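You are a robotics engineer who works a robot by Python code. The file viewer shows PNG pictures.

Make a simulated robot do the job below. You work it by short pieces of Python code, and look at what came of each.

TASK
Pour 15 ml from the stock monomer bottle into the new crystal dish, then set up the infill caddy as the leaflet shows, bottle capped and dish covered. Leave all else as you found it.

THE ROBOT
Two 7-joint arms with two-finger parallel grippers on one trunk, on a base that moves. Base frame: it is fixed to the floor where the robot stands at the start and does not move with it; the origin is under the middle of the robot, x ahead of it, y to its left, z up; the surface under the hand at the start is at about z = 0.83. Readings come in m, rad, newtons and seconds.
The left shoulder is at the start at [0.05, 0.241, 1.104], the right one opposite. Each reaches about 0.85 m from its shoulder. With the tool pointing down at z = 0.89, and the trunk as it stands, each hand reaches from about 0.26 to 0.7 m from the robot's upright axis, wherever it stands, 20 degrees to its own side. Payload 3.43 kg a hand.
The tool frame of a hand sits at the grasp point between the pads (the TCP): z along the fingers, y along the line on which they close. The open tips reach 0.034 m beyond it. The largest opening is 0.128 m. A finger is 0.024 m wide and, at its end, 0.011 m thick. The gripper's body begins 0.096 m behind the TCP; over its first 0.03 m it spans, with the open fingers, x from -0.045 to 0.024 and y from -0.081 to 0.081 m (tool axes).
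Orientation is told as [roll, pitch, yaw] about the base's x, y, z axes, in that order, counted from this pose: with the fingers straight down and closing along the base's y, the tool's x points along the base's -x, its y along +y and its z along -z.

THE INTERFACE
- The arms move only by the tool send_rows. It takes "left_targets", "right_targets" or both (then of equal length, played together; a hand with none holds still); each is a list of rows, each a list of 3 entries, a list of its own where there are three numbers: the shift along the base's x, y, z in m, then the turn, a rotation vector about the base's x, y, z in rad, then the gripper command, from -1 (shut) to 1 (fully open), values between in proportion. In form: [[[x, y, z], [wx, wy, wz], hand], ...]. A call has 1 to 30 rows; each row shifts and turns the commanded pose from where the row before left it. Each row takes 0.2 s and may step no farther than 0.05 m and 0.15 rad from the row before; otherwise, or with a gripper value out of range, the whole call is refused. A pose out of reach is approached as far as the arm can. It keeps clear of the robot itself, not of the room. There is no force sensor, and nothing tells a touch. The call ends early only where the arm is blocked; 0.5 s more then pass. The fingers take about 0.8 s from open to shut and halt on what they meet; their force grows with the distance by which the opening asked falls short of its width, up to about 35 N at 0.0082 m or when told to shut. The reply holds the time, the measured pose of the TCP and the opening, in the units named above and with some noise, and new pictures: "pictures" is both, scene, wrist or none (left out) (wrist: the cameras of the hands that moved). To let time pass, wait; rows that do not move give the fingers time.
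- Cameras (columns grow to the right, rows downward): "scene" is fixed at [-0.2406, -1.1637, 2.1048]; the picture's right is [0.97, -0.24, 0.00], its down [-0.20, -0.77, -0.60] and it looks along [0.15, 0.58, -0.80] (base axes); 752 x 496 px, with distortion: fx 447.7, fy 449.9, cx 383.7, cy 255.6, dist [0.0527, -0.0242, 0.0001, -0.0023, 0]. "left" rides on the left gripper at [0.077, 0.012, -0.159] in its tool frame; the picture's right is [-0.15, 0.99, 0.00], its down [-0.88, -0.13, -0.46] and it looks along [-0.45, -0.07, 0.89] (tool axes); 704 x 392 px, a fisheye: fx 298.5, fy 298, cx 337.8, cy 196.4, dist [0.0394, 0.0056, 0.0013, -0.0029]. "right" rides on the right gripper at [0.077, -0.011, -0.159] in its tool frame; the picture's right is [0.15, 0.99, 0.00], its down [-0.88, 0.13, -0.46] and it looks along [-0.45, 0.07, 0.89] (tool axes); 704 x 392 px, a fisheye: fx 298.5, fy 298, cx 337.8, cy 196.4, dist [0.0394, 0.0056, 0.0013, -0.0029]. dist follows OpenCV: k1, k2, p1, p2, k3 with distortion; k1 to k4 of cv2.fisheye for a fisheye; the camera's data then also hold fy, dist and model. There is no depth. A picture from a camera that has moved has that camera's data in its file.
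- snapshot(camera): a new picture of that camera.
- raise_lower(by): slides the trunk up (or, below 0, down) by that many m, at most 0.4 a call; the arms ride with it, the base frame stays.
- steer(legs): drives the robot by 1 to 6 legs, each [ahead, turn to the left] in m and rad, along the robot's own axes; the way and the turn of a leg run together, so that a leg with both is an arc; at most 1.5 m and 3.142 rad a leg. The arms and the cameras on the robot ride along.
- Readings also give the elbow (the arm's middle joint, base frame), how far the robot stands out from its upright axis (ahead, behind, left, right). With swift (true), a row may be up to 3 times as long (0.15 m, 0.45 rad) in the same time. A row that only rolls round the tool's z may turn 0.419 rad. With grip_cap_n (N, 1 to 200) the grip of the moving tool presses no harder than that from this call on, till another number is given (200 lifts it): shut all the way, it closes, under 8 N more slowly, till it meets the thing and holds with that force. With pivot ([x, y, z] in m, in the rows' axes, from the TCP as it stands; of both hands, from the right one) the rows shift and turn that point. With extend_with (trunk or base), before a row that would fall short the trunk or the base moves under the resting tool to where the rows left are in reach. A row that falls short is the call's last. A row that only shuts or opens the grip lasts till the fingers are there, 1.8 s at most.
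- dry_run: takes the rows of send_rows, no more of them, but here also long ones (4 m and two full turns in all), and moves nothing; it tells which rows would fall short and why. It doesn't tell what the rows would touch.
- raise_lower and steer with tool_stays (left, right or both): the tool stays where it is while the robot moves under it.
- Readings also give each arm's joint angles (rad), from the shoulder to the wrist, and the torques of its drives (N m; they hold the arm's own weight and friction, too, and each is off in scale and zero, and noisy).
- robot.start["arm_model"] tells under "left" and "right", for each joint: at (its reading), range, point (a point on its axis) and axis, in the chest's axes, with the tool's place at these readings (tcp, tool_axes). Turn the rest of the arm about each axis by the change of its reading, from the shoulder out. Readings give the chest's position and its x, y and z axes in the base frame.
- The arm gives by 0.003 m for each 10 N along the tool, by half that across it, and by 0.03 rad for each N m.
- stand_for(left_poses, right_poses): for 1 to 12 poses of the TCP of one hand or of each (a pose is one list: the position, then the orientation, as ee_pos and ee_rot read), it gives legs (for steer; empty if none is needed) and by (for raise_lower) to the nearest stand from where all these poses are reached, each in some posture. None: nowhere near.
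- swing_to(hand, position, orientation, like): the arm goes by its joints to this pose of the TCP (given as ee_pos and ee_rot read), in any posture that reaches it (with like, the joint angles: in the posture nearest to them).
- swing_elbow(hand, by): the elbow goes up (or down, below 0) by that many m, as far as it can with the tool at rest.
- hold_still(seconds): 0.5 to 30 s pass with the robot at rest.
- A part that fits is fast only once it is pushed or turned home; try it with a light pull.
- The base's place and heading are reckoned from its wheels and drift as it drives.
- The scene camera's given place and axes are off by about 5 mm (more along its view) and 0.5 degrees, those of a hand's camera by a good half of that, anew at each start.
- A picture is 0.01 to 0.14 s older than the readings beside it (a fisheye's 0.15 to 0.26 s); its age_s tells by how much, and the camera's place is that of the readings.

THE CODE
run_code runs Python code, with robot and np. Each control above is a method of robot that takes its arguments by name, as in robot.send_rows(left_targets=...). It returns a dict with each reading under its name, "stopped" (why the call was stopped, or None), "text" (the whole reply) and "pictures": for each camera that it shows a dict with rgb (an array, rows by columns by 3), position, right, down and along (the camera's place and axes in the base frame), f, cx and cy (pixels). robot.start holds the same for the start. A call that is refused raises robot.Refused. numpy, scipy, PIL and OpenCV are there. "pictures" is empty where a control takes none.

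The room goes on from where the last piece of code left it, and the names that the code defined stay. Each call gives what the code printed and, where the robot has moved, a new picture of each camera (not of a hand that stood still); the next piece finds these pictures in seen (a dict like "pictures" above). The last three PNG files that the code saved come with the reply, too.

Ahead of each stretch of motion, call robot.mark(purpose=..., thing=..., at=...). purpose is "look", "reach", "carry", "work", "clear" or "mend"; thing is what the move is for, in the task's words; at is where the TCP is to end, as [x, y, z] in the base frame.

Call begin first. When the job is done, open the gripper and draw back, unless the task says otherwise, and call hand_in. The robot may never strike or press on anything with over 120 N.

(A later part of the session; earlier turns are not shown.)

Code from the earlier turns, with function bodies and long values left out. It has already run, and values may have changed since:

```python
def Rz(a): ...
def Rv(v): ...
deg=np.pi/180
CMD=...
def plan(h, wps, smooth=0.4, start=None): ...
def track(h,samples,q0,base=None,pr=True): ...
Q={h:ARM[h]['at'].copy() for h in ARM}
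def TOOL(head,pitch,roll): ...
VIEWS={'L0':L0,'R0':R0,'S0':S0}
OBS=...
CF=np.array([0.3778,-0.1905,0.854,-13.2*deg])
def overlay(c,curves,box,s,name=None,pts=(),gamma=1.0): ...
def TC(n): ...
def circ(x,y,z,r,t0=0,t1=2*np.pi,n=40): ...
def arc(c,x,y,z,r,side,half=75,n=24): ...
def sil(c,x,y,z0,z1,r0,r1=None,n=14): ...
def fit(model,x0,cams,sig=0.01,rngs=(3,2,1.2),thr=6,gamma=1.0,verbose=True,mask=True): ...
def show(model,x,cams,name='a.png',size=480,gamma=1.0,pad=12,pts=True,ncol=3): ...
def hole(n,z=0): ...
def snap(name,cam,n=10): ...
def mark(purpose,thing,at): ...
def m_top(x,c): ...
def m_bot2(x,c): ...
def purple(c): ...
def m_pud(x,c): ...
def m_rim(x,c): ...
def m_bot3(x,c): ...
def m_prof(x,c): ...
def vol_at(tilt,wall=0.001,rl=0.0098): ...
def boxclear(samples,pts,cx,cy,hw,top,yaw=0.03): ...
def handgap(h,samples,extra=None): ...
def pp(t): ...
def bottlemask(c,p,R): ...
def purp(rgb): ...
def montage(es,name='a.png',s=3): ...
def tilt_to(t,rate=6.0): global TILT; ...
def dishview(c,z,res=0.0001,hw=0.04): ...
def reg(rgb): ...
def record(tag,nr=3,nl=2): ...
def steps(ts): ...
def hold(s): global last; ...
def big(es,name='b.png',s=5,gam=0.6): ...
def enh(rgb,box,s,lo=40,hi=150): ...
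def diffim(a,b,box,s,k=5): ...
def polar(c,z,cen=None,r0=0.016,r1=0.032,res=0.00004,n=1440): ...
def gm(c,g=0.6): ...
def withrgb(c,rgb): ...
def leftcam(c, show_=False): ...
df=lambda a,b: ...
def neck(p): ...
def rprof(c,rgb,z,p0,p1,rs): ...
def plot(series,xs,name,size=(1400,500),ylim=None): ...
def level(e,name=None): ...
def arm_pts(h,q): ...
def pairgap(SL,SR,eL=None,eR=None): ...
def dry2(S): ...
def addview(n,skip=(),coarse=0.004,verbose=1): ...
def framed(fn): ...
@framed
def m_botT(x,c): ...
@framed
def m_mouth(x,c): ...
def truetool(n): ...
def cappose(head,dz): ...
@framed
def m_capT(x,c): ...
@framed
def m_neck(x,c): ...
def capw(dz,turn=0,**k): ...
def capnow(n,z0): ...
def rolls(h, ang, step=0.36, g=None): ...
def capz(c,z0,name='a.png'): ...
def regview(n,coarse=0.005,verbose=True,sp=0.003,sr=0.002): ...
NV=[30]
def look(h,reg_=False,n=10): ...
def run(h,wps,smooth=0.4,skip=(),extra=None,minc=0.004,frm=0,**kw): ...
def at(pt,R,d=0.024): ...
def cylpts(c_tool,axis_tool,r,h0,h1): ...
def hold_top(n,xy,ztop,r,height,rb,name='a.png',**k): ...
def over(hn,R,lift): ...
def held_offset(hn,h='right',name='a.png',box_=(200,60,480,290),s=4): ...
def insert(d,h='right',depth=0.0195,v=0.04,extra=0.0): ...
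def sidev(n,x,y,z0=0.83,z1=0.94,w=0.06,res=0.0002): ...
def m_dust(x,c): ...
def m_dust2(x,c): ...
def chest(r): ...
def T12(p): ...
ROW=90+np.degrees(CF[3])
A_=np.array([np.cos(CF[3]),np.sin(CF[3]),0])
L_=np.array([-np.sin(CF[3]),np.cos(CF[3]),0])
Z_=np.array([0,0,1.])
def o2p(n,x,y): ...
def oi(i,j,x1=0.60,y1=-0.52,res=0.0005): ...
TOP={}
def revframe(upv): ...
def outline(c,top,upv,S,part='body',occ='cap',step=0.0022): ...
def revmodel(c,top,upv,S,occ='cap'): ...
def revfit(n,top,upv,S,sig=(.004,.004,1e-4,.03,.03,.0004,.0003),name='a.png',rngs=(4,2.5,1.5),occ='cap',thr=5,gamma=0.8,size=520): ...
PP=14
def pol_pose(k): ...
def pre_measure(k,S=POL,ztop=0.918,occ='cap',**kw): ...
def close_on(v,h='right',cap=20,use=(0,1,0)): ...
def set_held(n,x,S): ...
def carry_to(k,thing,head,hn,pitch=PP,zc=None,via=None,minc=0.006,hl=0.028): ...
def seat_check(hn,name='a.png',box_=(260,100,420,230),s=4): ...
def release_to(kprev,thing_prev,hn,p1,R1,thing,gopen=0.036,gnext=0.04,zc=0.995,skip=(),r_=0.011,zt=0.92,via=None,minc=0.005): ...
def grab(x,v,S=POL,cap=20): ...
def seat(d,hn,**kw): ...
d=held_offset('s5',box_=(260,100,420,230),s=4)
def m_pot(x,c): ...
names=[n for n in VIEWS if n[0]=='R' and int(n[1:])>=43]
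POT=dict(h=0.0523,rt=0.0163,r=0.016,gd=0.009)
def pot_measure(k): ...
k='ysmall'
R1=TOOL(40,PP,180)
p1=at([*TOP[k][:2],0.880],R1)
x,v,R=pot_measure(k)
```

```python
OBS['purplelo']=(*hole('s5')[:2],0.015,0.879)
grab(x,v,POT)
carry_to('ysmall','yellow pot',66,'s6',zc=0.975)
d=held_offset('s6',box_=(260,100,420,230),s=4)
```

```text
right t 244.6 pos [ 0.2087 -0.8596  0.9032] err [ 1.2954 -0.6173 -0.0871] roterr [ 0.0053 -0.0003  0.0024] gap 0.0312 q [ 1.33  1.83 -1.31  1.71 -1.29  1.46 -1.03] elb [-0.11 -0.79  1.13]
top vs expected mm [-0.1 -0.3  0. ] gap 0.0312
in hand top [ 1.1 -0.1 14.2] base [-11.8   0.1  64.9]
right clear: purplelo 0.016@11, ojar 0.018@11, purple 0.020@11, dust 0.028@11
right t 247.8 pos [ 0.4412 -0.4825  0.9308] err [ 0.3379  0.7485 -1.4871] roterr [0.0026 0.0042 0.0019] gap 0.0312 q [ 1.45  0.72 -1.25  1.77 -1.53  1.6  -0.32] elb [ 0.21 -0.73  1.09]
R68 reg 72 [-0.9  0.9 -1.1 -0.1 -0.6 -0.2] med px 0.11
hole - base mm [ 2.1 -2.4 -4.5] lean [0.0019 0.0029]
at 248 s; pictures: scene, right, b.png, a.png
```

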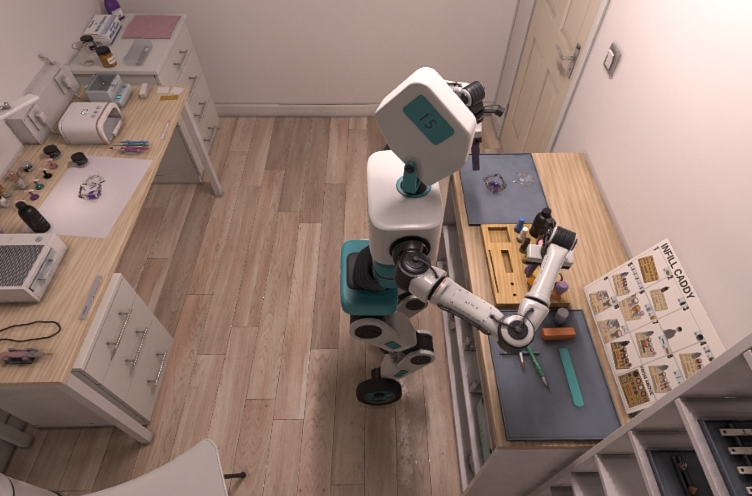

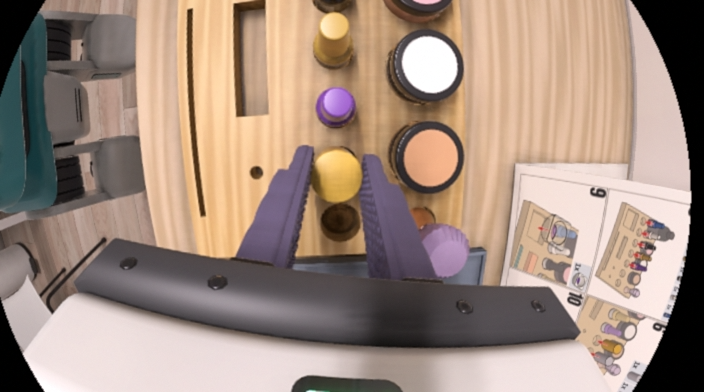

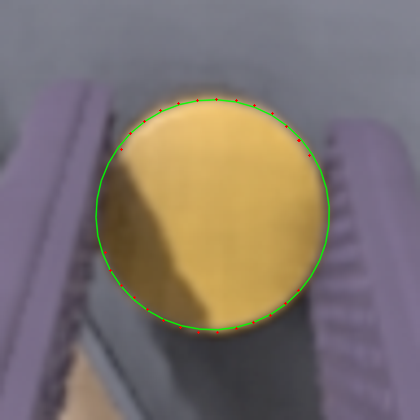

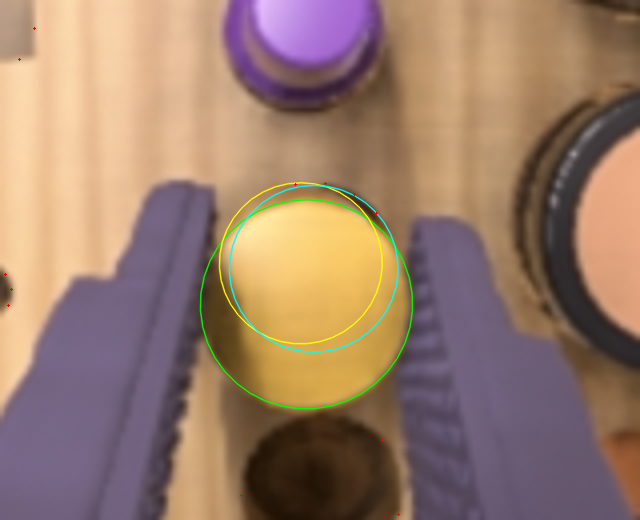

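```python
seat(d,'s6')
k='wsmall'; R1=TOOL(68,PP,180); p1=at([*TOP[k][:2],0.880],R1)
OBS['buffer']=(0.46,-0.665,0.025,0.865)
release_to('ysmall','yellow pot','s6',p1,R1,'white-capped pot',gopen=0.046,gnext=0.05,zc=1.0,skip=(k,),r_=0.0165,zt=0.891,minc=0.004)
x,v,R=pot_measure(k)
```

```text
right t 249.3 pos [ 0.4436 -0.4859  0.907 ] err [ 0.6326 -0.2766 -1.2959] roterr [0.003  0.0051 0.0001] gap 0.0312 q [ 1.41  0.72 -1.27  1.76 -1.57  1.56 -0.34] elb [ 0.2  -0.73  1.07]
torque change [ 0.4  0.2  0.1  0.  -0.1 -0.   0. ]
R69 reg 72 [-1.3 -0.3  0.5  1.1  0.5 -0.3] med px 0.12
top moved in hand mm [-0.2 -0.2 -0. ] r 0.0162 top-hole [ 0.5 -1.1] base below caddy top mm 17.4
right clear: ojar 0.001@0, ysmall 0.004@0, dust 0.014@0, buffer 0.018@11
Traceback (most recent call last):
  File "code131", line 4, in <module>
    release_to('ysmall','yellow pot','s6',p1,R1,'white-capped pot',gopen=0.046,gnext=0.05,zc=1.0,skip=(k,),r_=0.0165,zt=0.891,minc=0.004)
    ~~~~~~~~~~^^^^^^^^^^^^^^^^^^^^^^^^^^^^^^^^^^^^^^^^^^^^^^^^^^^^^^^^^^^^^^^^^^^^^^^^^^^^^^^^^^^^^^^^^^^^^^^^^^^^^^^^^^^^^^^^^^^^^^^^^^^
  File "code118", line 5, in release_to
    if clearance('right',[[p0,CMD['right'][1],G(gopen)]]+s,skip=skip)<minc: raise RuntimeError('too close (nothing moved)')
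                                                                            ^^^^^^^^^^^^^^^^^^^^^^^^^^^^^^^^^^^^^^^^^^^^^^^
RuntimeError: too close (nothing moved)
at 249 s; pictures: scene, right, c.png
```

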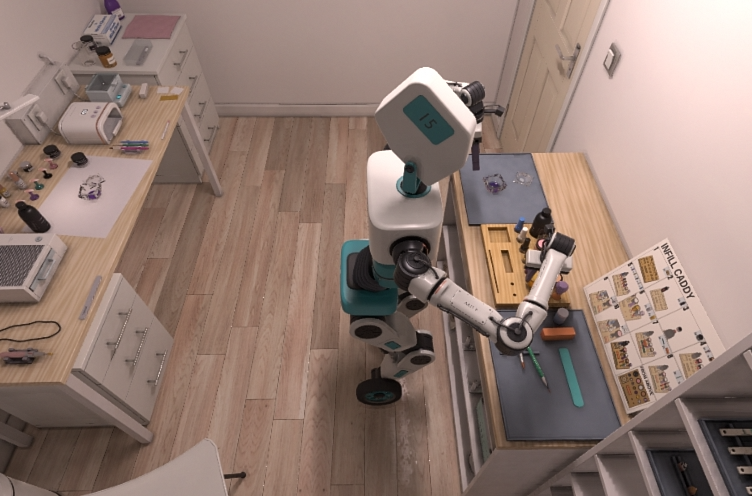

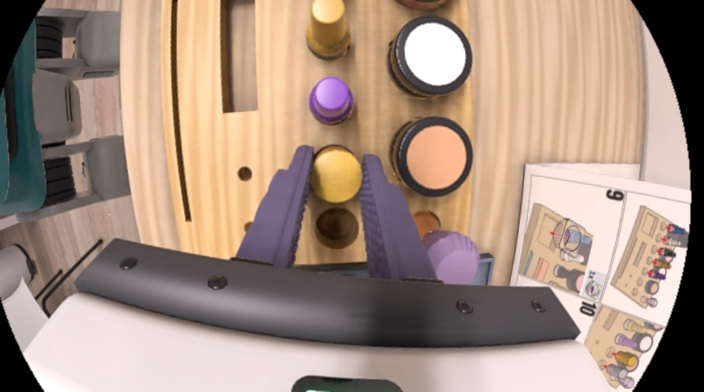

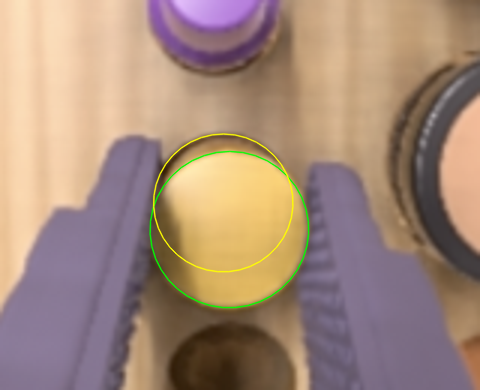

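```python
release_to('ysmall','yellow pot','s6',p1,R1,'white-capped pot',gopen=0.041,gnext=0.05,zc=1.0,skip=(k,),r_=0.0163,zt=0.891,minc=0.002,via=[dict(p=[0.44,-0.53,0.995],v=0.22)])
x,v,R=pot_measure(k)
```

```text
right clear: ysmall 0.001@0, ojar 0.004@0, dust 0.017@0, buffer 0.018@12
Traceback (most recent call last):
  File "code132", line 1, in <module>
    release_to('ysmall','yellow pot','s6',p1,R1,'white-capped pot',gopen=0.041,gnext=0.05,zc=1.0,skip=(k,),r_=0.0163,zt=0.891,minc=0.002,via=[dict(p=[0.44,-0.53,0.995],v=0.22)])
    ~~~~~~~~~~^^^^^^^^^^^^^^^^^^^^^^^^^^^^^^^^^^^^^^^^^^^^^^^^^^^^^^^^^^^^^^^^^^^^^^^^^^^^^^^^^^^^^^^^^^^^^^^^^^^^^^^^^^^^^^^^^^^^^^^^^^^^^^^^^^^^^^^^^^^^^^^^^^^^^^^^^^^^^^^^^^^
  File "code118", line 5, in release_to
    if clearance('right',[[p0,CMD['right'][1],G(gopen)]]+s,skip=skip)<minc: raise RuntimeError('too close (nothing moved)')
                                                                            ^^^^^^^^^^^^^^^^^^^^^^^^^^^^^^^^^^^^^^^^^^^^^^^
RuntimeError: too close (nothing moved)
at 249 s; pictures: none, as the robot has not moved
```

```python
release_to('ysmall','yellow pot','s6',p1,R1,'white-capped pot',gopen=0.042,gnext=0.05,zc=1.0,skip=(k,'ysmall'),r_=0.0163,zt=0.891,minc=0.002,via=[dict(p=[0.44,-0.53,0.995],v=0.22)])
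x,v,R=pot_measure(k)
```

```text
right clear: ojar 0.003@0, dust 0.016@0, buffer 0.018@12, purplelo 0.018@0
right t 250.3 pos [ 0.4435 -0.4859  0.9071] err [ 0.5326 -0.2766 -1.1959] roterr [0.003  0.0051 0.0001] gap 0.042 q [ 1.41  0.72 -1.27  1.76 -1.57  1.56 -0.34] elb [ 0.2  -0.73  1.07]
right clear: ojar 0.004@0, dust 0.017@0, buffer 0.018@11, purplelo 0.019@0
right t 253.2 pos [ 0.4684 -0.6252  0.9023] err [-0.8159 -2.1841 -0.9871] roterr [-0.0024  0.0031 -0.0018] gap 0.0501 q [ 1.4   0.87 -1.24  1.48 -1.52  1.59 -0.8 ] elb [ 0.17 -0.76  1.08]
fit [ 0.4709 -0.6191  0.8893  0.0164] +- [0.1 0.1 0.  0.1] n [40] med px 0.13
grip point in tool mm [-0.3  2.  23.4]
at 253 s; pictures: scene, right, a.png
```

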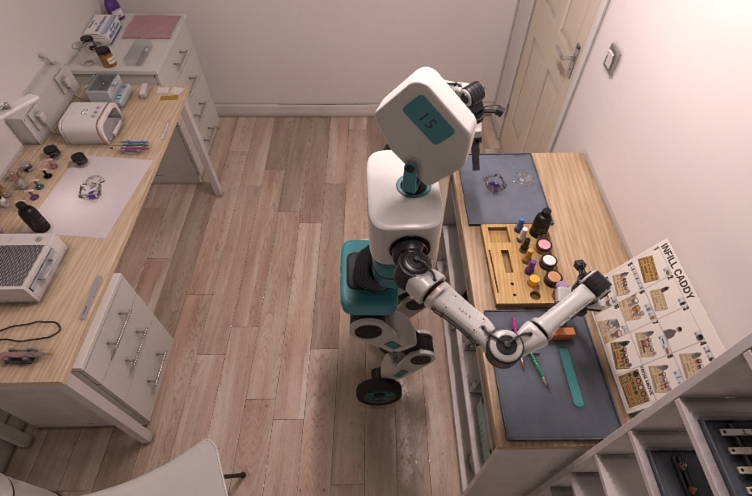

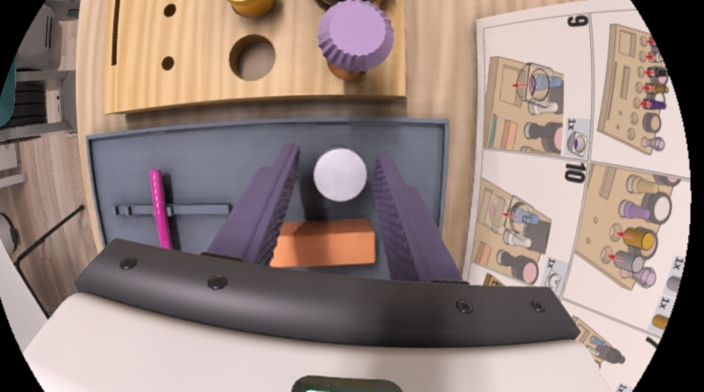

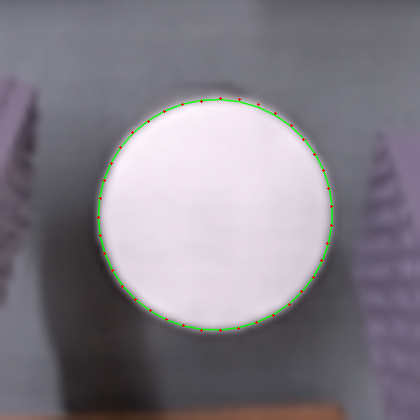

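```python
grab(x,v,POT)
carry_to('wsmall','white-capped pot',56,'s7',zc=0.965,via=[dict(p=[0.432,-0.575,0.955],v=0.18)],hl=0.030)
d=held_offset('s7',box_=(260,100,420,230),s=4)
```

```text
right t 255.3 pos [ 0.472  -0.6231  0.9022] err [ 0.921   0.6687 -1.0871] roterr [-0.0024  0.0031 -0.0018] gap 0.0311 q [ 1.4   0.87 -1.24  1.46 -1.53  1.59 -0.81] elb [ 0.17 -0.76  1.08]
top vs expected mm [-0.1 -0.6  0. ] gap 0.0311
in hand top [ 1.4 -0.1 14.2] base [-11.1   0.   65. ]
right clear: dust 0.013@2, ysmall 0.015@5, buffer 0.022@0, desk 0.035@5
right t 257.3 pos [ 0.4295 -0.5299  0.9338] err [ 0.6803 -0.8733 -0.4871] roterr [0.0049 0.0025 0.0034] gap 0.0311 q [ 1.43  0.85 -1.22  1.83 -1.54  1.59 -0.22] elb [ 0.17 -0.76  1.09]
R72 reg 56 [-2.2  1.7  0.5  0.5  0.1 -1.6] med px 0.10
hole - base mm [ 0.9 -2.  -8.3] lean [-0.0023 -0.0018]
at 257 s; pictures: scene, right, b.png, a.png
```

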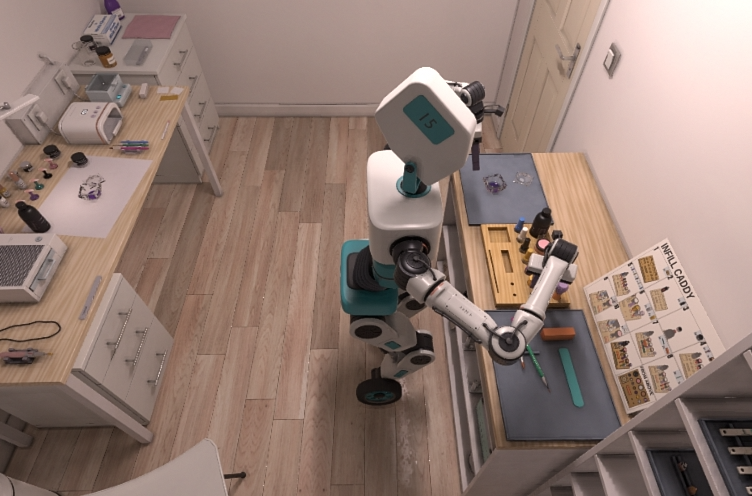

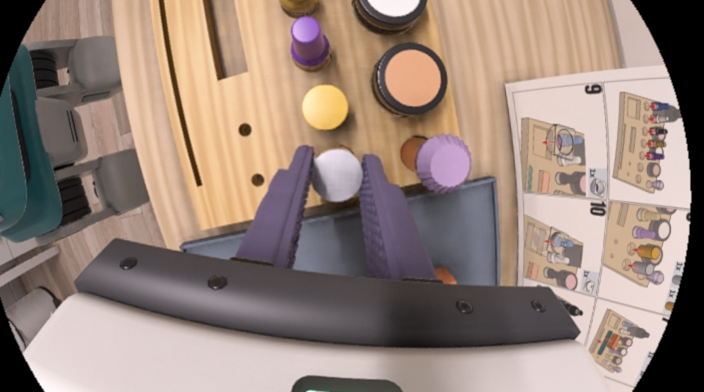

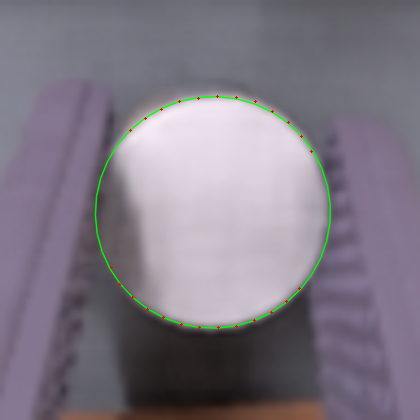

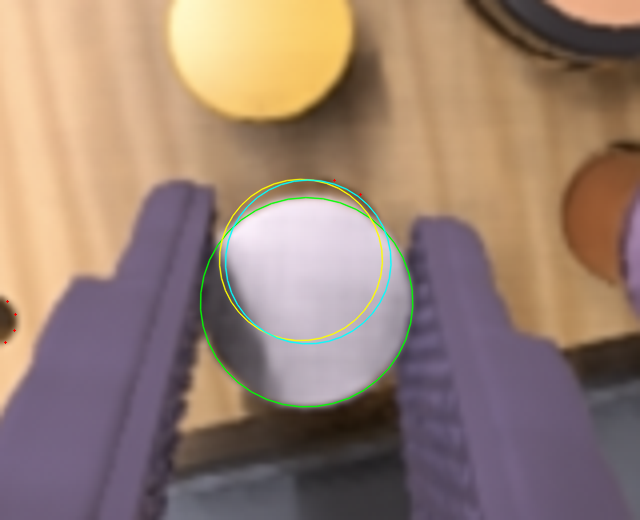

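```python
seat(d,'s7')
def rect_edges(x,y,z,hw,hl,yaw,m=0.004,n=(12,5)):
    e=np.array([np.cos(yaw),np.sin(yaw),0]); f=np.array([-e[1],e[0],0]); C=np.array([x,y,z]); out=[]
    for s in(-1,1):
        out.append(C+s*hw*f+np.linspace(-hl+m,hl-m,n[0])[:,None]*e); out.append(C+s*hl*e+np.linspace(-hw+m,hw-m,n[1])[:,None]*f)
    return out
def m_buf(x,c): return rect_edges(*x[:6])
regview('R70'); cams=[TC(n) for n in ['R44','R46','R43','R70','R58']]
xb=fit(m_buf,[0.441,-0.667,0.863,0.0125,0.0475,CF[3]+0.03],cams,sig=[.004,.004,.003,.001,.002,.05],rngs=(4,3,2,1.2)); _=show(m_buf,xb,cams,'a.png',size=400)
def m_file(x,c): return rect_edges(*x[:6],m=0.011,n=(24,4))
cams=[TC(n) for n in ['R44','R46','R43','R50','R58']]
xf=fit(m_file,[0.418,-0.797,0.840,0.0142,0.089,CF[3]+np.pi/2],cams,sig=[.004,.004,.003,.001,.002,.05],rngs=(4,3,2,1.2)); _=show(m_file,xf,cams,'b.png',size=500)
print(np.degrees(xb[5]),np.degrees(xf[5]))
```

```text
right t 259.0 pos [ 0.4298 -0.5313  0.906 ] err [ 0.1288 -0.25   -0.479 ] roterr [0.0057 0.002  0.0034] gap 0.0311 q [ 1.38  0.87 -1.24  1.84 -1.58  1.54 -0.24] elb [ 0.17 -0.76  1.07]
torque change [-0.3  0.2 -0.3  0.6 -0.1  0.   0.1]
R73 reg 55 [-1.4  1.2 -0.3  0.4 -1.3 -1.1] med px 0.13
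top moved in hand mm [-0.1 -0.   0. ] r 0.0164 top-hole [-1.5 -0.6] base below caddy top mm 19.3
R70 reg 28 [ 0.3  1.5 -1.4  0.1  0.8  0.9] med px 0.24
fit [ 0.4365 -0.6678  0.8721  0.0122  0.0472 -0.1989] +- [0.1 0.1 0.1 0.1 0.1 2.9] n [34, 34, 34, 19, 23] med px 0.16
fit [ 0.4158 -0.7971  0.8438  0.0138  0.0884  1.3356] +- [0.1 0.2 0.2 0.1 0.2 1. ] n [56, 56, 56, 43, 34] med px 0.20
-11.398020743724137 76.5234432610209
at 259 s; pictures: scene, right, c.png, a.png, b.png
```

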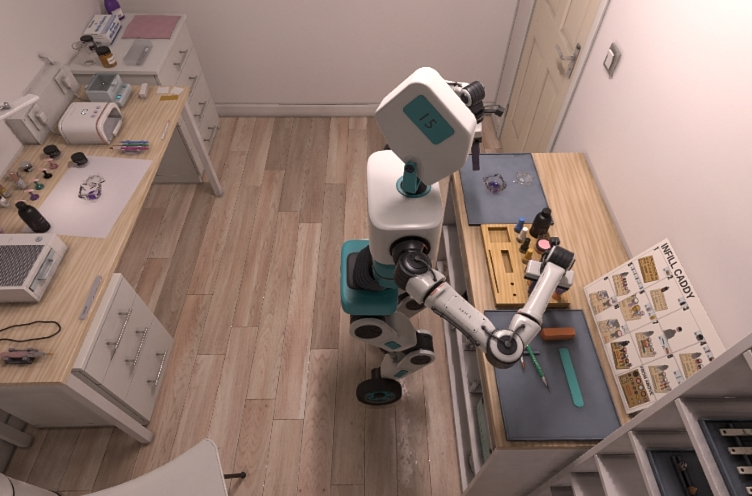

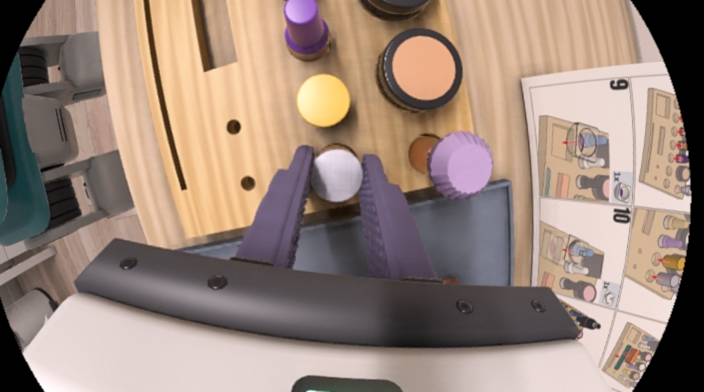

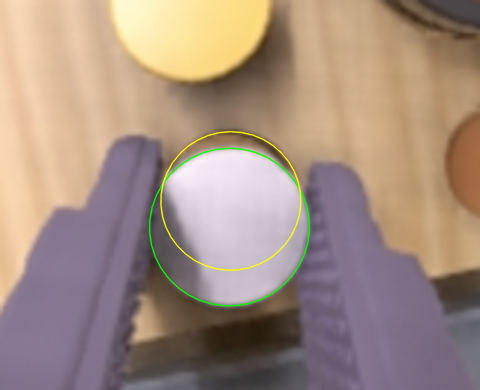

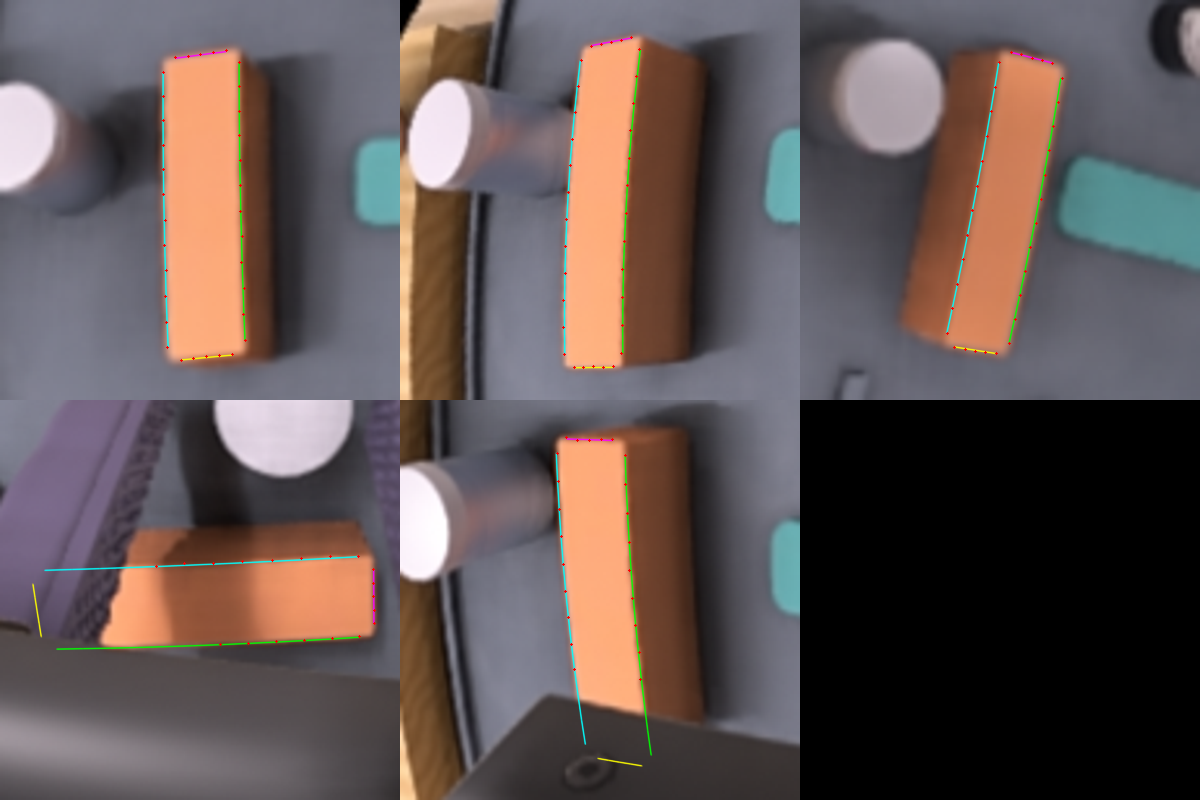

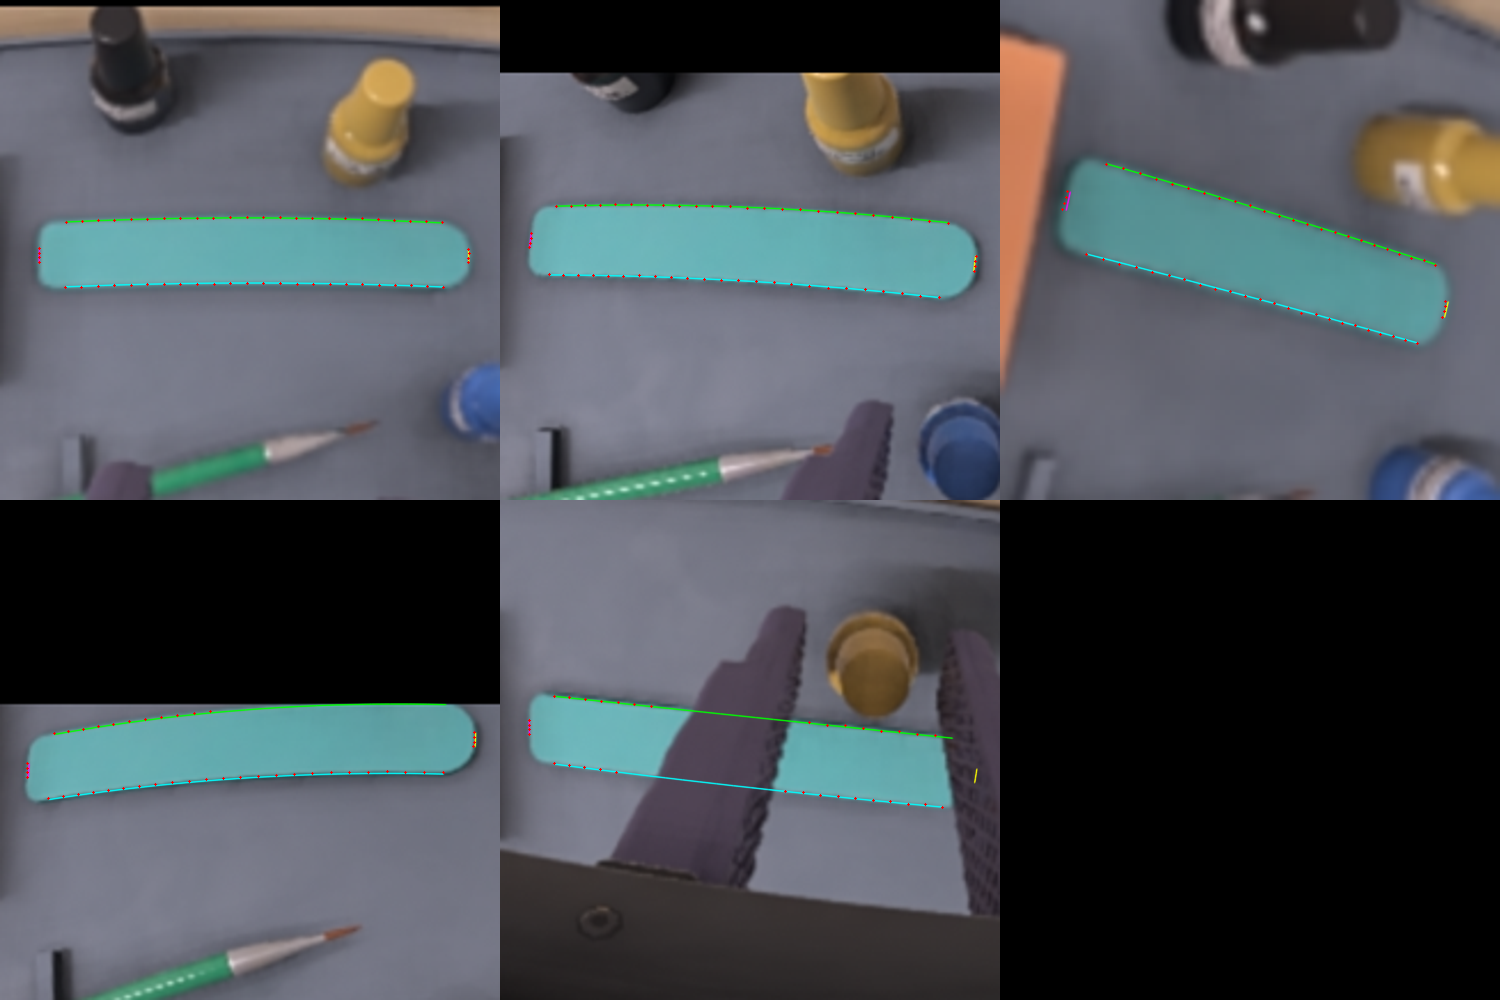

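```python
OBS.pop('buffer')
R1=TOOL(np.degrees(xb[5]),0,180); p1=np.array([xb[0],xb[1],0.8615+0.034])
track('right',plan('right',[dict(p=p1+[0,0,0.08],R=R1),dict(p=p1)]),Q['right'])
release_to('wsmall','white-capped pot','s7',p1,R1,'buffer',gopen=0.044,gnext=0.046,zc=0.985,skip=('wsmall',),r_=0.0163,zt=0.891,minc=0.004,via=[dict(p=[0.418,-0.59,0.975],R=TOOL(25,8,180),v=0.22)])
n=look('right',True); c=TC(n)
x=fit(m_buf,xb,[c],sig=[.004,.004,1e-5,.0005,.0005,.03],rngs=(4,3,2,1.2)); p,R=truetool(n)
v=R.T@(x[:3]-p); e=R.T@[np.cos(x[5]),np.sin(x[5]),0]; print('top centre in tool',(v*1000).round(1),'axis',e.round(4)); _=show(m_buf,x,[c],'a.png',size=600)
```

```text
right err 0.0000 margin 0.27 minelbz 1.08 q [ 1.67  0.92 -1.64  1.54 -1.51  1.58  0.61] elbow [ 0.15 -0.77  1.13]
right clear: dust 0.008@0, ysmall 0.014@1, desk 0.029@17, ojar 0.035@1
right t 259.7 pos [ 0.4297 -0.5311  0.9058] err [ 0.0288 -0.05   -0.679 ] roterr [0.0049 0.0025 0.0034] gap 0.0439 q [ 1.38  0.86 -1.24  1.84 -1.58  1.54 -0.24] elb [ 0.17 -0.76  1.07]
right clear: dust 0.008@0, ysmall 0.014@0, desk 0.029@16, ojar 0.035@0
right t 263.7 pos [ 0.4366 -0.6693  0.8946] err [ 0.1136 -1.4724 -0.9   ] roterr [-0.0006 -0.0029  0.0023] gap 0.0463 q [ 1.47  0.92 -1.36  1.55 -1.64  1.7   0.61] elb [ 0.16 -0.77  1.09]
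R74 reg 47 [-1.2  1.2 -0.1 -1.7  0.4 -0.2] med px 0.12
fit [ 0.437  -0.6683  0.8721  0.0123  0.0474 -0.204 ] +- [0.1 0.1 0.  0.1 0.1 2.9] n [34] med px 0.15
top centre in tool [ 2.1  0.9 22.3] axis [1.     0.0063 0.0021]
at 264 s; pictures: scene, right, a.png
```

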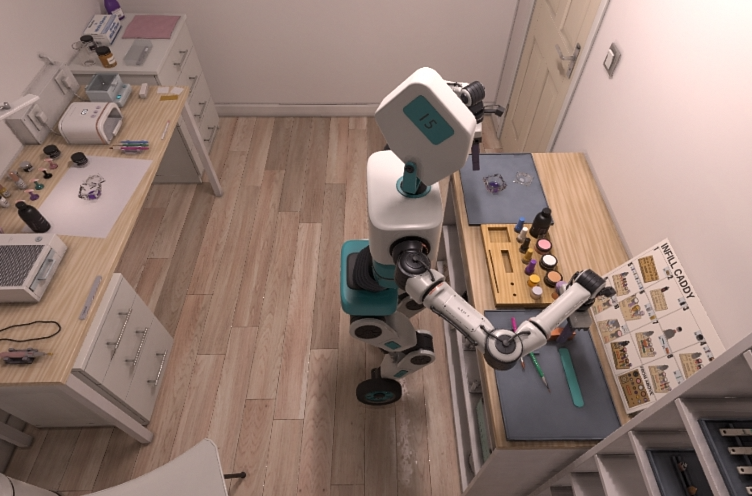

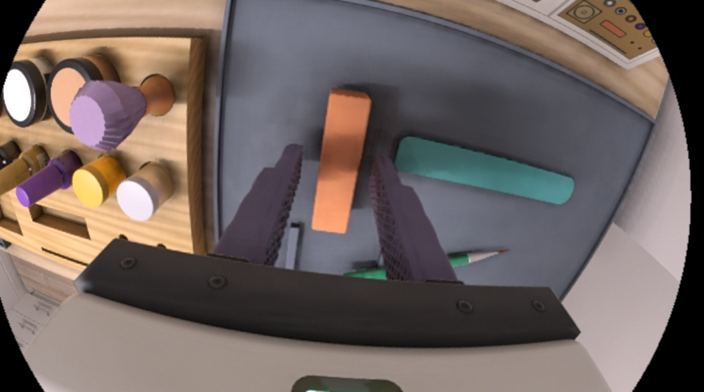

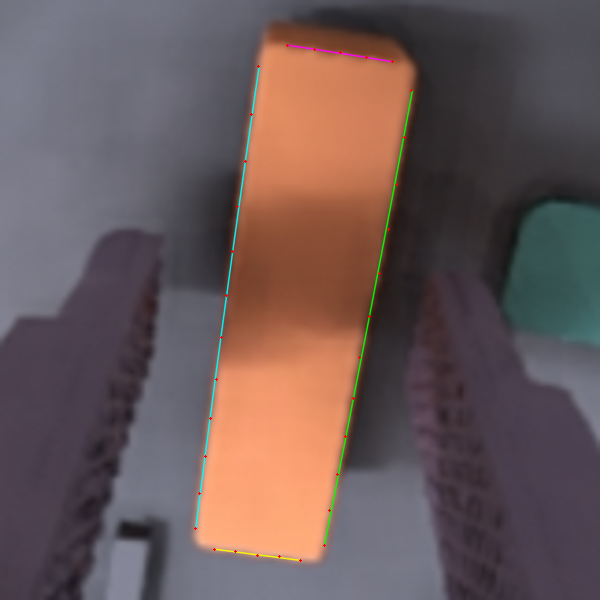

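```python
close_on(v,cap=15)
n=look('right',True); c=TC(n)
x=fit(m_buf,x,[c],sig=[.003,.003,1e-5,.0005,.0005,.03],rngs=(3,2,1.2)); p,R=truetool(n)
HB=dict(top=R.T@(x[:3]-p),e=R.T@[np.cos(x[5]),np.sin(x[5]),0],up=R.T@Z_); print({k:np.round(v_,4) for k,v_ in HB.items()})
fb=np.cross(HB['up'],HB['e']); bp=np.array([HB['top']+a*HB['e']+b*fb+c_*HB['up'] for a in np.linspace(-.0475,.0475,7) for b in(-.0125,.0125) for c_ in(0,-0.0345)])
yawerr=np.arctan2(HB['e'][1],HB['e'][0]); R2=TOOL(ROW+np.degrees(yawerr),0,180); print('axis at pocket',np.degrees(np.arctan2(*(R2@HB['e'])[1::-1])),ROW)
Hh=hole('buf'); p0=CMD['right'][0]; ph=np.r_[(Hh-R2@HB['top'])[:2],p0[2]+0.030]
W=[dict(p=p0+[0,0,0.062],v=0.15),dict(p=[0.385,-0.56,0.965],R=TOOL(40,0,180)),dict(p=ph+[0,-0.02,0.03],R=R2),dict(p=ph,v=0.1)]
s=plan('right',W,0.5); track('right',s,Q['right'])
mark('carry','buffer',ph-[0,0,0.028]); run('right',W,0.5,extra=bp,frm=1,minc=0.008)
def buf_offset():
    n=look('right',True); c=TC(n); p,R=truetool(n); top=p+R@HB['top']; e=R@HB['e']; u=R@HB['up']
    x=fit(m_buf,[*top,0.0123,0.0474,np.arctan2(e[1],e[0])],[c],sig=[.002,.002,1e-5,.0003,.0003,.01],rngs=(2.5,1.5,1.2),verbose=False)
    d=Hh-(top-0.0345*u); print('fit-model mm',((x[:3]-top)*1000).round(1),'yaw fit',np.degrees(x[5]).round(2),'model',np.degrees(np.arctan2(e[1],e[0])).round(2),'ROW %.2f'%ROW,'lean',u.round(4),'d mm',(d*1000).round(1))
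    overlay(c,m_buf(x,c)+rect_edges(*Hh,0.0136,0.0485,ROW*deg,m=0),(250,60,430,270),4,'a.png',pts=regview.E[1]); return d,ROW*deg-np.arctan2(e[1],e[0])
d,dyaw=buf_offset()
```

```text
right t 265.5 pos [ 0.4366 -0.6707  0.8945] err [ 0.2905 -1.9946 -1.    ] roterr [-0.0006 -0.0029  0.0003] gap 0.0241 q [ 1.47  0.92 -1.36  1.55 -1.64  1.7   0.61] elb [ 0.16 -0.77  1.09]
R75 reg 51 [-0.7  0.4 -0.3 -0.6 -0.2  0.6] med px 0.09
fit [ 0.437  -0.6684  0.8721  0.0124  0.0474 -0.2009] +- [0.1 0.1 0.  0.1 0.1 3.9] n [22] med px 0.18
{'top': array([ 0.002 , -0.0004,  0.0228]), 'e': array([1.    , 0.0025, 0.0013]), 'up': array([ 0.0013,  0.0008, -1.    ])}
axis at pocket 76.39225236564295 76.39225236564295
right err 0.0000 margin 0.24 minelbz 1.10 q [ 1.83  0.35 -1.7   1.77 -1.34  1.48 -0.15] elbow [ 0.27 -0.64  1.18]
right clear: ysmall 0.014@10, wsmall 0.015@9, purple 0.018@11, purplelo 0.027@11
right t 269.4 pos [ 0.3997 -0.3744  0.9269] err [0.0794 0.2606 1.4   ] roterr [ 0.008   0.0032 -0.0012] gap 0.0245 q [ 1.61  0.36 -1.45  1.77 -1.5   1.69 -0.12] elb [ 0.28 -0.65  1.12]
R76 reg 40 [ 0.2 -0.8  1.4 -0.8 -0.   0.9] med px 0.15
fit-model mm [ 0.2  0.1 -0. ] yaw fit 76.65 model 76.36 ROW 76.39 lean [ 0.0045 -0.005   1.    ] d mm [  1.7   0.4 -10.6]
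at 269 s; pictures: scene, right, a.png
```

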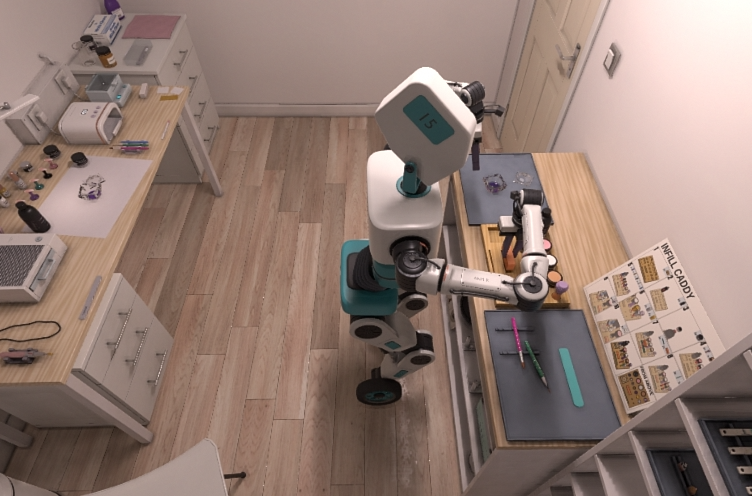

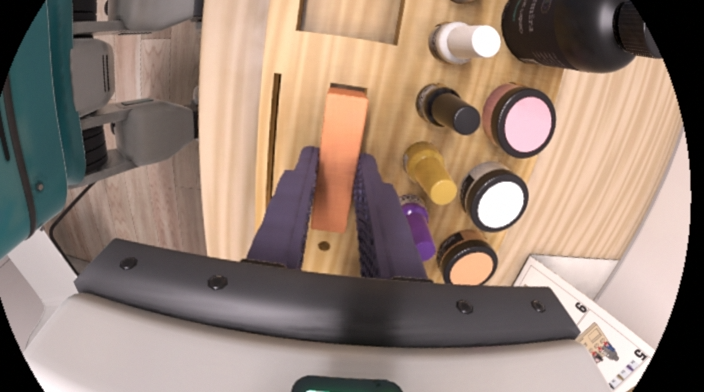

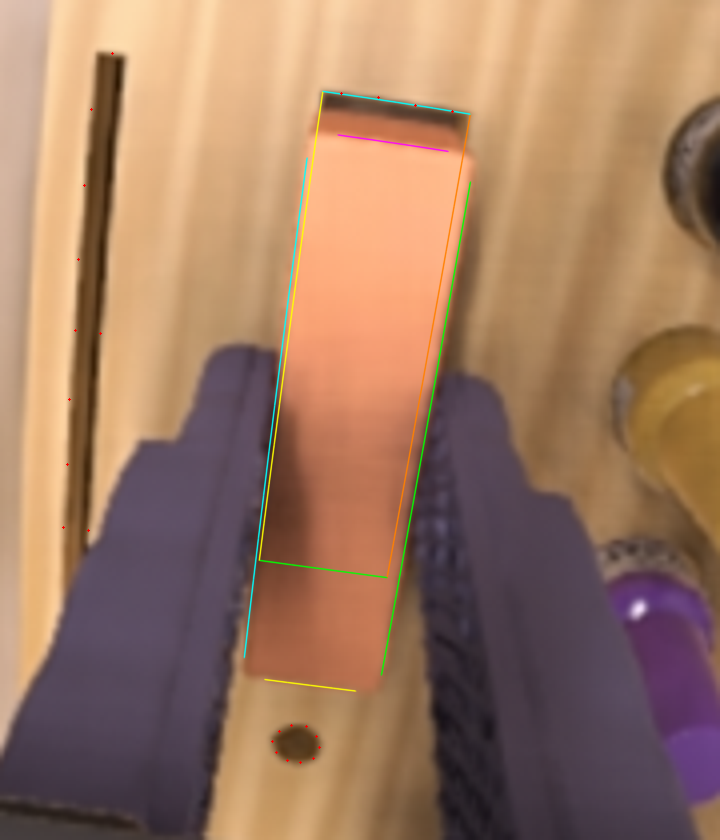

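```python
d[:2]-=[0.0002,0.0001]
e=insert(d,depth=0.0198); d2,_=buf_offset(); print(e)
```

```text
right t 270.9 pos [ 0.4016 -0.3747  0.8935] err [ 0.4528 -0.3621 -1.5818] roterr [ 0.008   0.0032 -0.0012] gap 0.0245 q [ 1.56  0.36 -1.49  1.77 -1.56  1.64 -0.13] elb [ 0.28 -0.65  1.11]
torque change [ 0.1 -0.1  0.1  0.1  0.   0.   0. ]
R77 reg 39 [-0.4  0.2  0.6 -1.2  0.2 -0.5] med px 0.18
fit-model mm [0.3 0.2 0. ] yaw fit 76.48 model 76.3 ROW 76.39 lean [ 0.0059 -0.0051  1.    ] d mm [ 0.  -1.5 21.5]
-0.001581763953527271
at 271 s; pictures: scene, right, a.png
```

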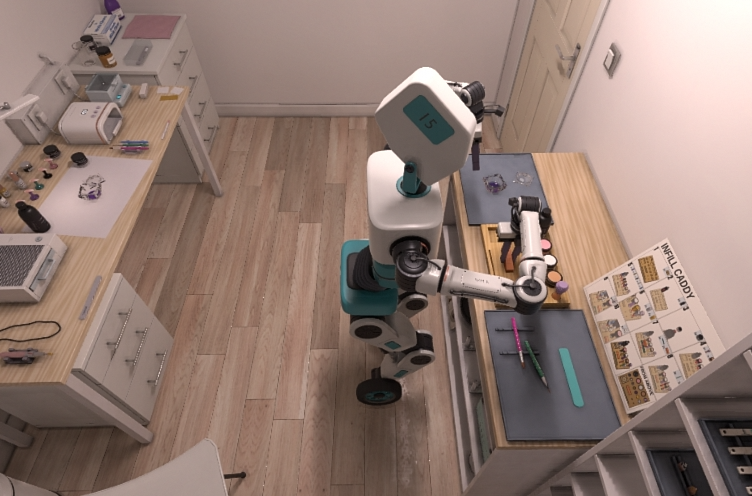

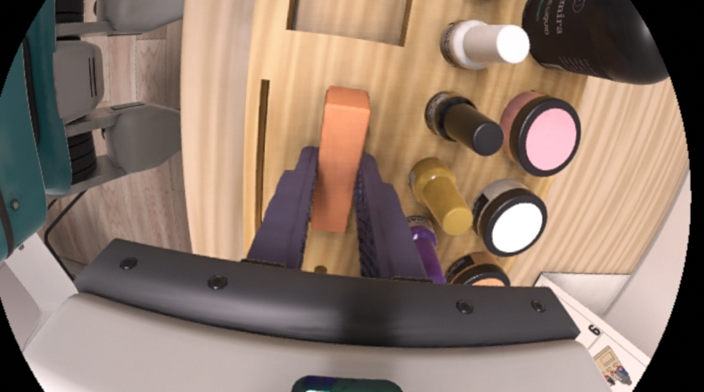

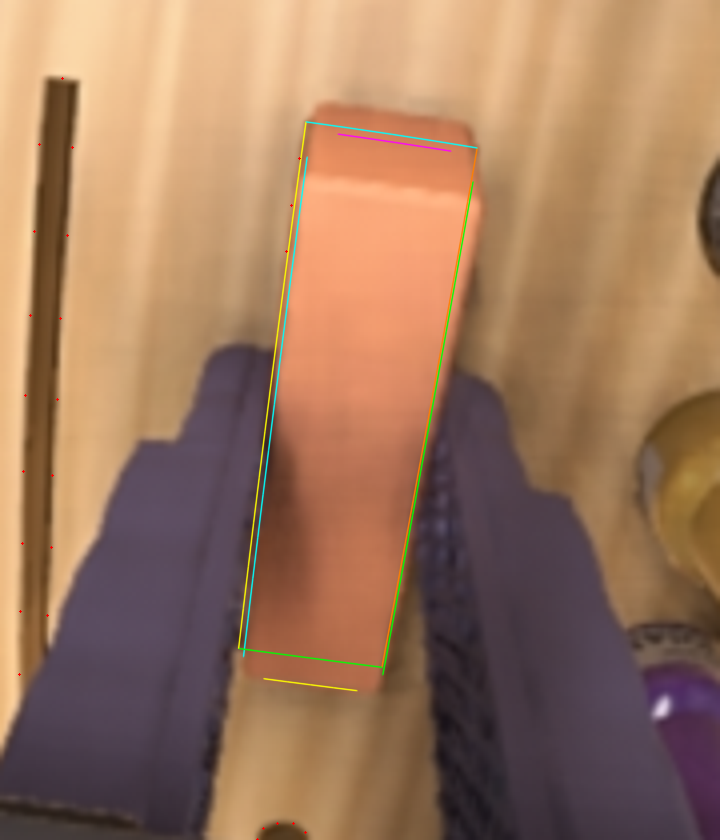

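```python
n='R%d'%NV[0]; c=TC(n); snap('S5','scene',10); nl=look('left',True)
def bufpose(x):
    R=Rz(x[3])@Rv([0,-x[4],0]); return np.array(x[:3]),R
def m_buf6(x,c):
    T,R=bufpose(x); E=rect_edges(0,0,0,0.0124,0.0474,0,n=(12,8))
    if c['cam']=='right': E=E+[np.stack([0.0474+0*np.linspace(0,1,8),np.linspace(-.009,.009,8),-0.0345+0*np.linspace(0,1,8)],1)]
    return [e@R.T+T for e in E]
p,R=truetool(n); top=p+R@HB['top']
best=None
for pit in np.arange(0.1,0.45,0.05):
  for dz in (0,0.003,0.006):
    x0=np.r_[top-L_*0.002+Z_*dz,ROW*deg,pit]; x=fit(m_buf6,x0,[c,TC(nl)],sig=[.003,.003,.004,.01,.05],rngs=(4,2,1.2),verbose=False); sc=sum(len(e[0]) for e in fit.E)
    if best is None or sc>best[0]: best=(sc,x)
x=fit(m_buf6,best[1],[c,TC(nl)],sig=[.003,.003,.004,.01,.05],rngs=(2,1.2)); xB=x; T,Rb=bufpose(x); print(np.degrees(x[3:]))
for nm,q in (('top+',[.0474,0,0]),('top-',[-.0474,0,0]),('bot+',[.0474,0,-.0345]),('bot-',[-.0474,0,-.0345])):
    w=T+Rb@q-Hh; print(nm,'l %.1f a %.1f z %.1f'%(w@L_*1000,w@A_*1000,w[2]*1000))
print('tcp',(p-Hh)@L_*1000,(p-Hh)[2]*1000)
_=show(m_buf6,x,[c,TC(nl),TC('S5')],'a.png',size=500,pad=20)
```

```text
L78 reg 59 [-2.   1.1 -0.1  0.   0.2 -0.6] med px 0.08
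fit [ 0.3996 -0.3741  0.8785  1.3332  0.1953] +- [0.1 0.1 0.5 3.  4.6] n [35, 29] med px 0.21
[76.384  11.1925]
top+ l 45.0 a 0.3 z 28.7
top- l -47.9 a 0.2 z 10.3
bot+ l 51.7 a 0.3 z -5.2
bot- l -41.3 a 0.2 z -23.6
tcp -0.8339306001682665 35.77500102516085
at 271 s; pictures: a.png
```

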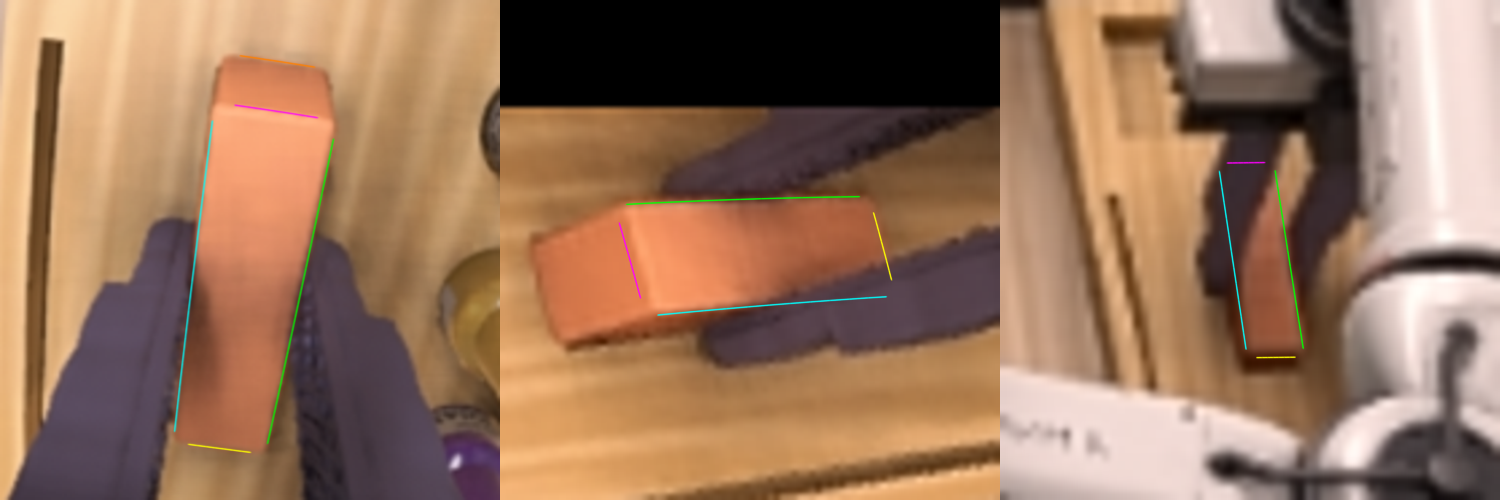

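```python
def bufX(l,z,th,a=0.0,yaw=None):
    R=Rz(ROW*deg if yaw is None else yaw)@Rv([0,-th,0]); Bp=Hh+L_*l+A_*a+Z_*z; return Bp-R@[0.0474,0,-0.0345],R
def m_b2(x,c):
    T,R=bufX(x[0],x[1],x[2],x[3]); return m_buf6(np.r_[T,ROW*deg,x[2]],c)
y=fit(m_b2,[0.0515,-0.0003,0.21,0.0002],[c,TC(nl)],sig=[.003,.0003,.006,.002],rngs=(3,2,1.2)); show(m_b2,y,[c,TC(nl)],'b.png',size=500,pad=20)
T0,Rb0=bufX(*y); pt,Rt_=truetool(n); print('overlap',(T0-(pt+0.034*Rt_[:,2]))[2])
pc,Rc_,g=CMD['right']
def tool_for(l,z,th):
    T1,Rb1=bufX(l,z,th,0.0002); M=Rb1@Rb0.T; return dict(p=pc+(M@(pt-T0)+T1-pt),R=M@Rc_)
for a_ in [(0.050,0.001,7*deg),(0.0468,0.001,4*deg),(0.0472,-0.006,1*deg),(0.0474,-0.013,0)]:
    w=tool_for(*a_); tips=np.array([w['p']-pc+pt+w['R']@[sx*0.012,0,0.034] for sx in(-1,1)]); print(a_,((w['p']-pc)@L_*1000).round(1),((w['p']-pc)[2]*1000).round(1),'tips above caddy',((tips[:,2]-Hh[2])*1000).round(1))
```

```text
fit [ 0.052  -0.0042  0.2023  0.0002] +- [0.2 0.7 5.2 0.1] n [35, 34] med px 0.26
overlap 0.018287405177439986
(0.05, 0.001, 0.12217304763960307) 1.4 9.3 tips above caddy [12.2 10.2]
(0.0468, 0.001, 0.06981317007977318) 0.6 11.8 tips above caddy [15.5 12.3]
(0.0472, -0.006, 0.017453292519943295) 3.5 7.2 tips above caddy [11.8  7.4]
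(0.0474, -0.013, 0) 4.5 1.0 tips above caddy [5.9 1.1]
at 271 s; pictures: b.png
```

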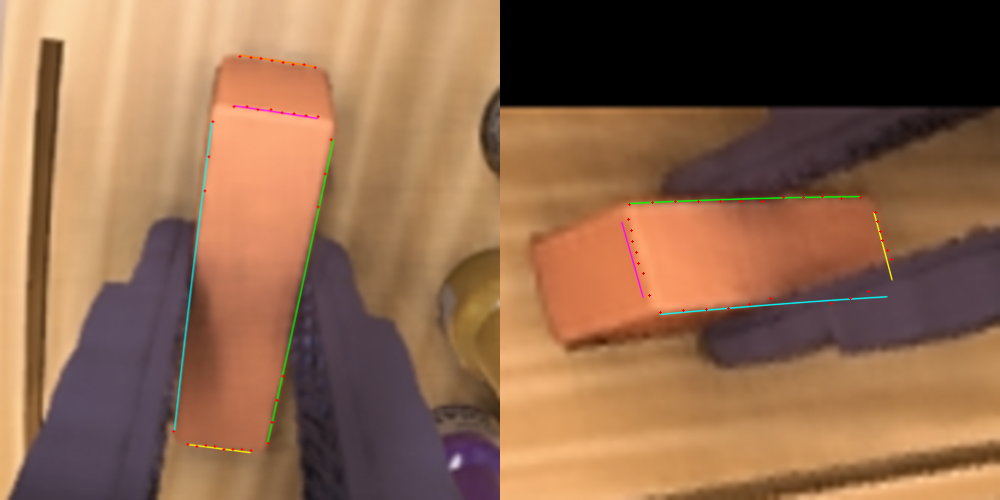

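```python
def m_bufb(x,c):
    E=rect_edges(*x[:6]); B=rect_edges(x[0],x[1],x[6],*x[3:6]); f=np.array([-np.sin(x[5]),np.cos(x[5]),0]); s=(c['position']-x[:3])@f
    return E+[B[0] if s<0 else B[2]]
cams=[TC(n_) for n_ in ['R44','R46','R43','R58','R62','R50']]
xb2=fit(m_bufb,np.r_[xb,0.840],cams,sig=[.002,.002,.002,.001,.001,.02,.004],rngs=(4,3,2,1.2),gamma=0.7); _=show(m_bufb,xb2,cams,'a.png',size=450,gamma=0.7)
def m_b3(x,c):
    R=Rz(ROW*deg)@Rv([0,-x[2],0]); T=Hh+L_*x[0]+A_*x[3]+Z_*x[1]-R@[0.0474,0,-x[4]]; E=rect_edges(0,0,0,0.0124,0.0474,0,n=(12,8))
    E=E+[np.stack([0.0474+0*np.linspace(0,1,8),np.linspace(-.009,.009,8),-x[4]+0*np.linspace(0,1,8)],1)]
    return [e@R.T+T for e in E]
y=fit(m_b3,[0.051,-0.0003,0.21,0.0002,0.031],[c,TC(nl)],sig=[.003,.0005,.02,.002,.003],rngs=(3,2,1.2)); _=show(m_b3,y,[c,TC(nl)],'b.png',size=500,pad=20)
```

```text
fit [ 0.4364 -0.668   0.8725  0.0122  0.0472 -0.2036  0.8403] +- [0.1 0.1 0.1 0.1 0.1 2.4 0.2] n [46, 45, 46, 34, 14, 37] med px 0.19
fit [ 0.0524  0.0009  0.2173 -0.      0.0318] +- [0.1 0.6 3.5 0.2 0.4] n [34, 44] med px 0.24
at 271 s; pictures: a.png, b.png
```

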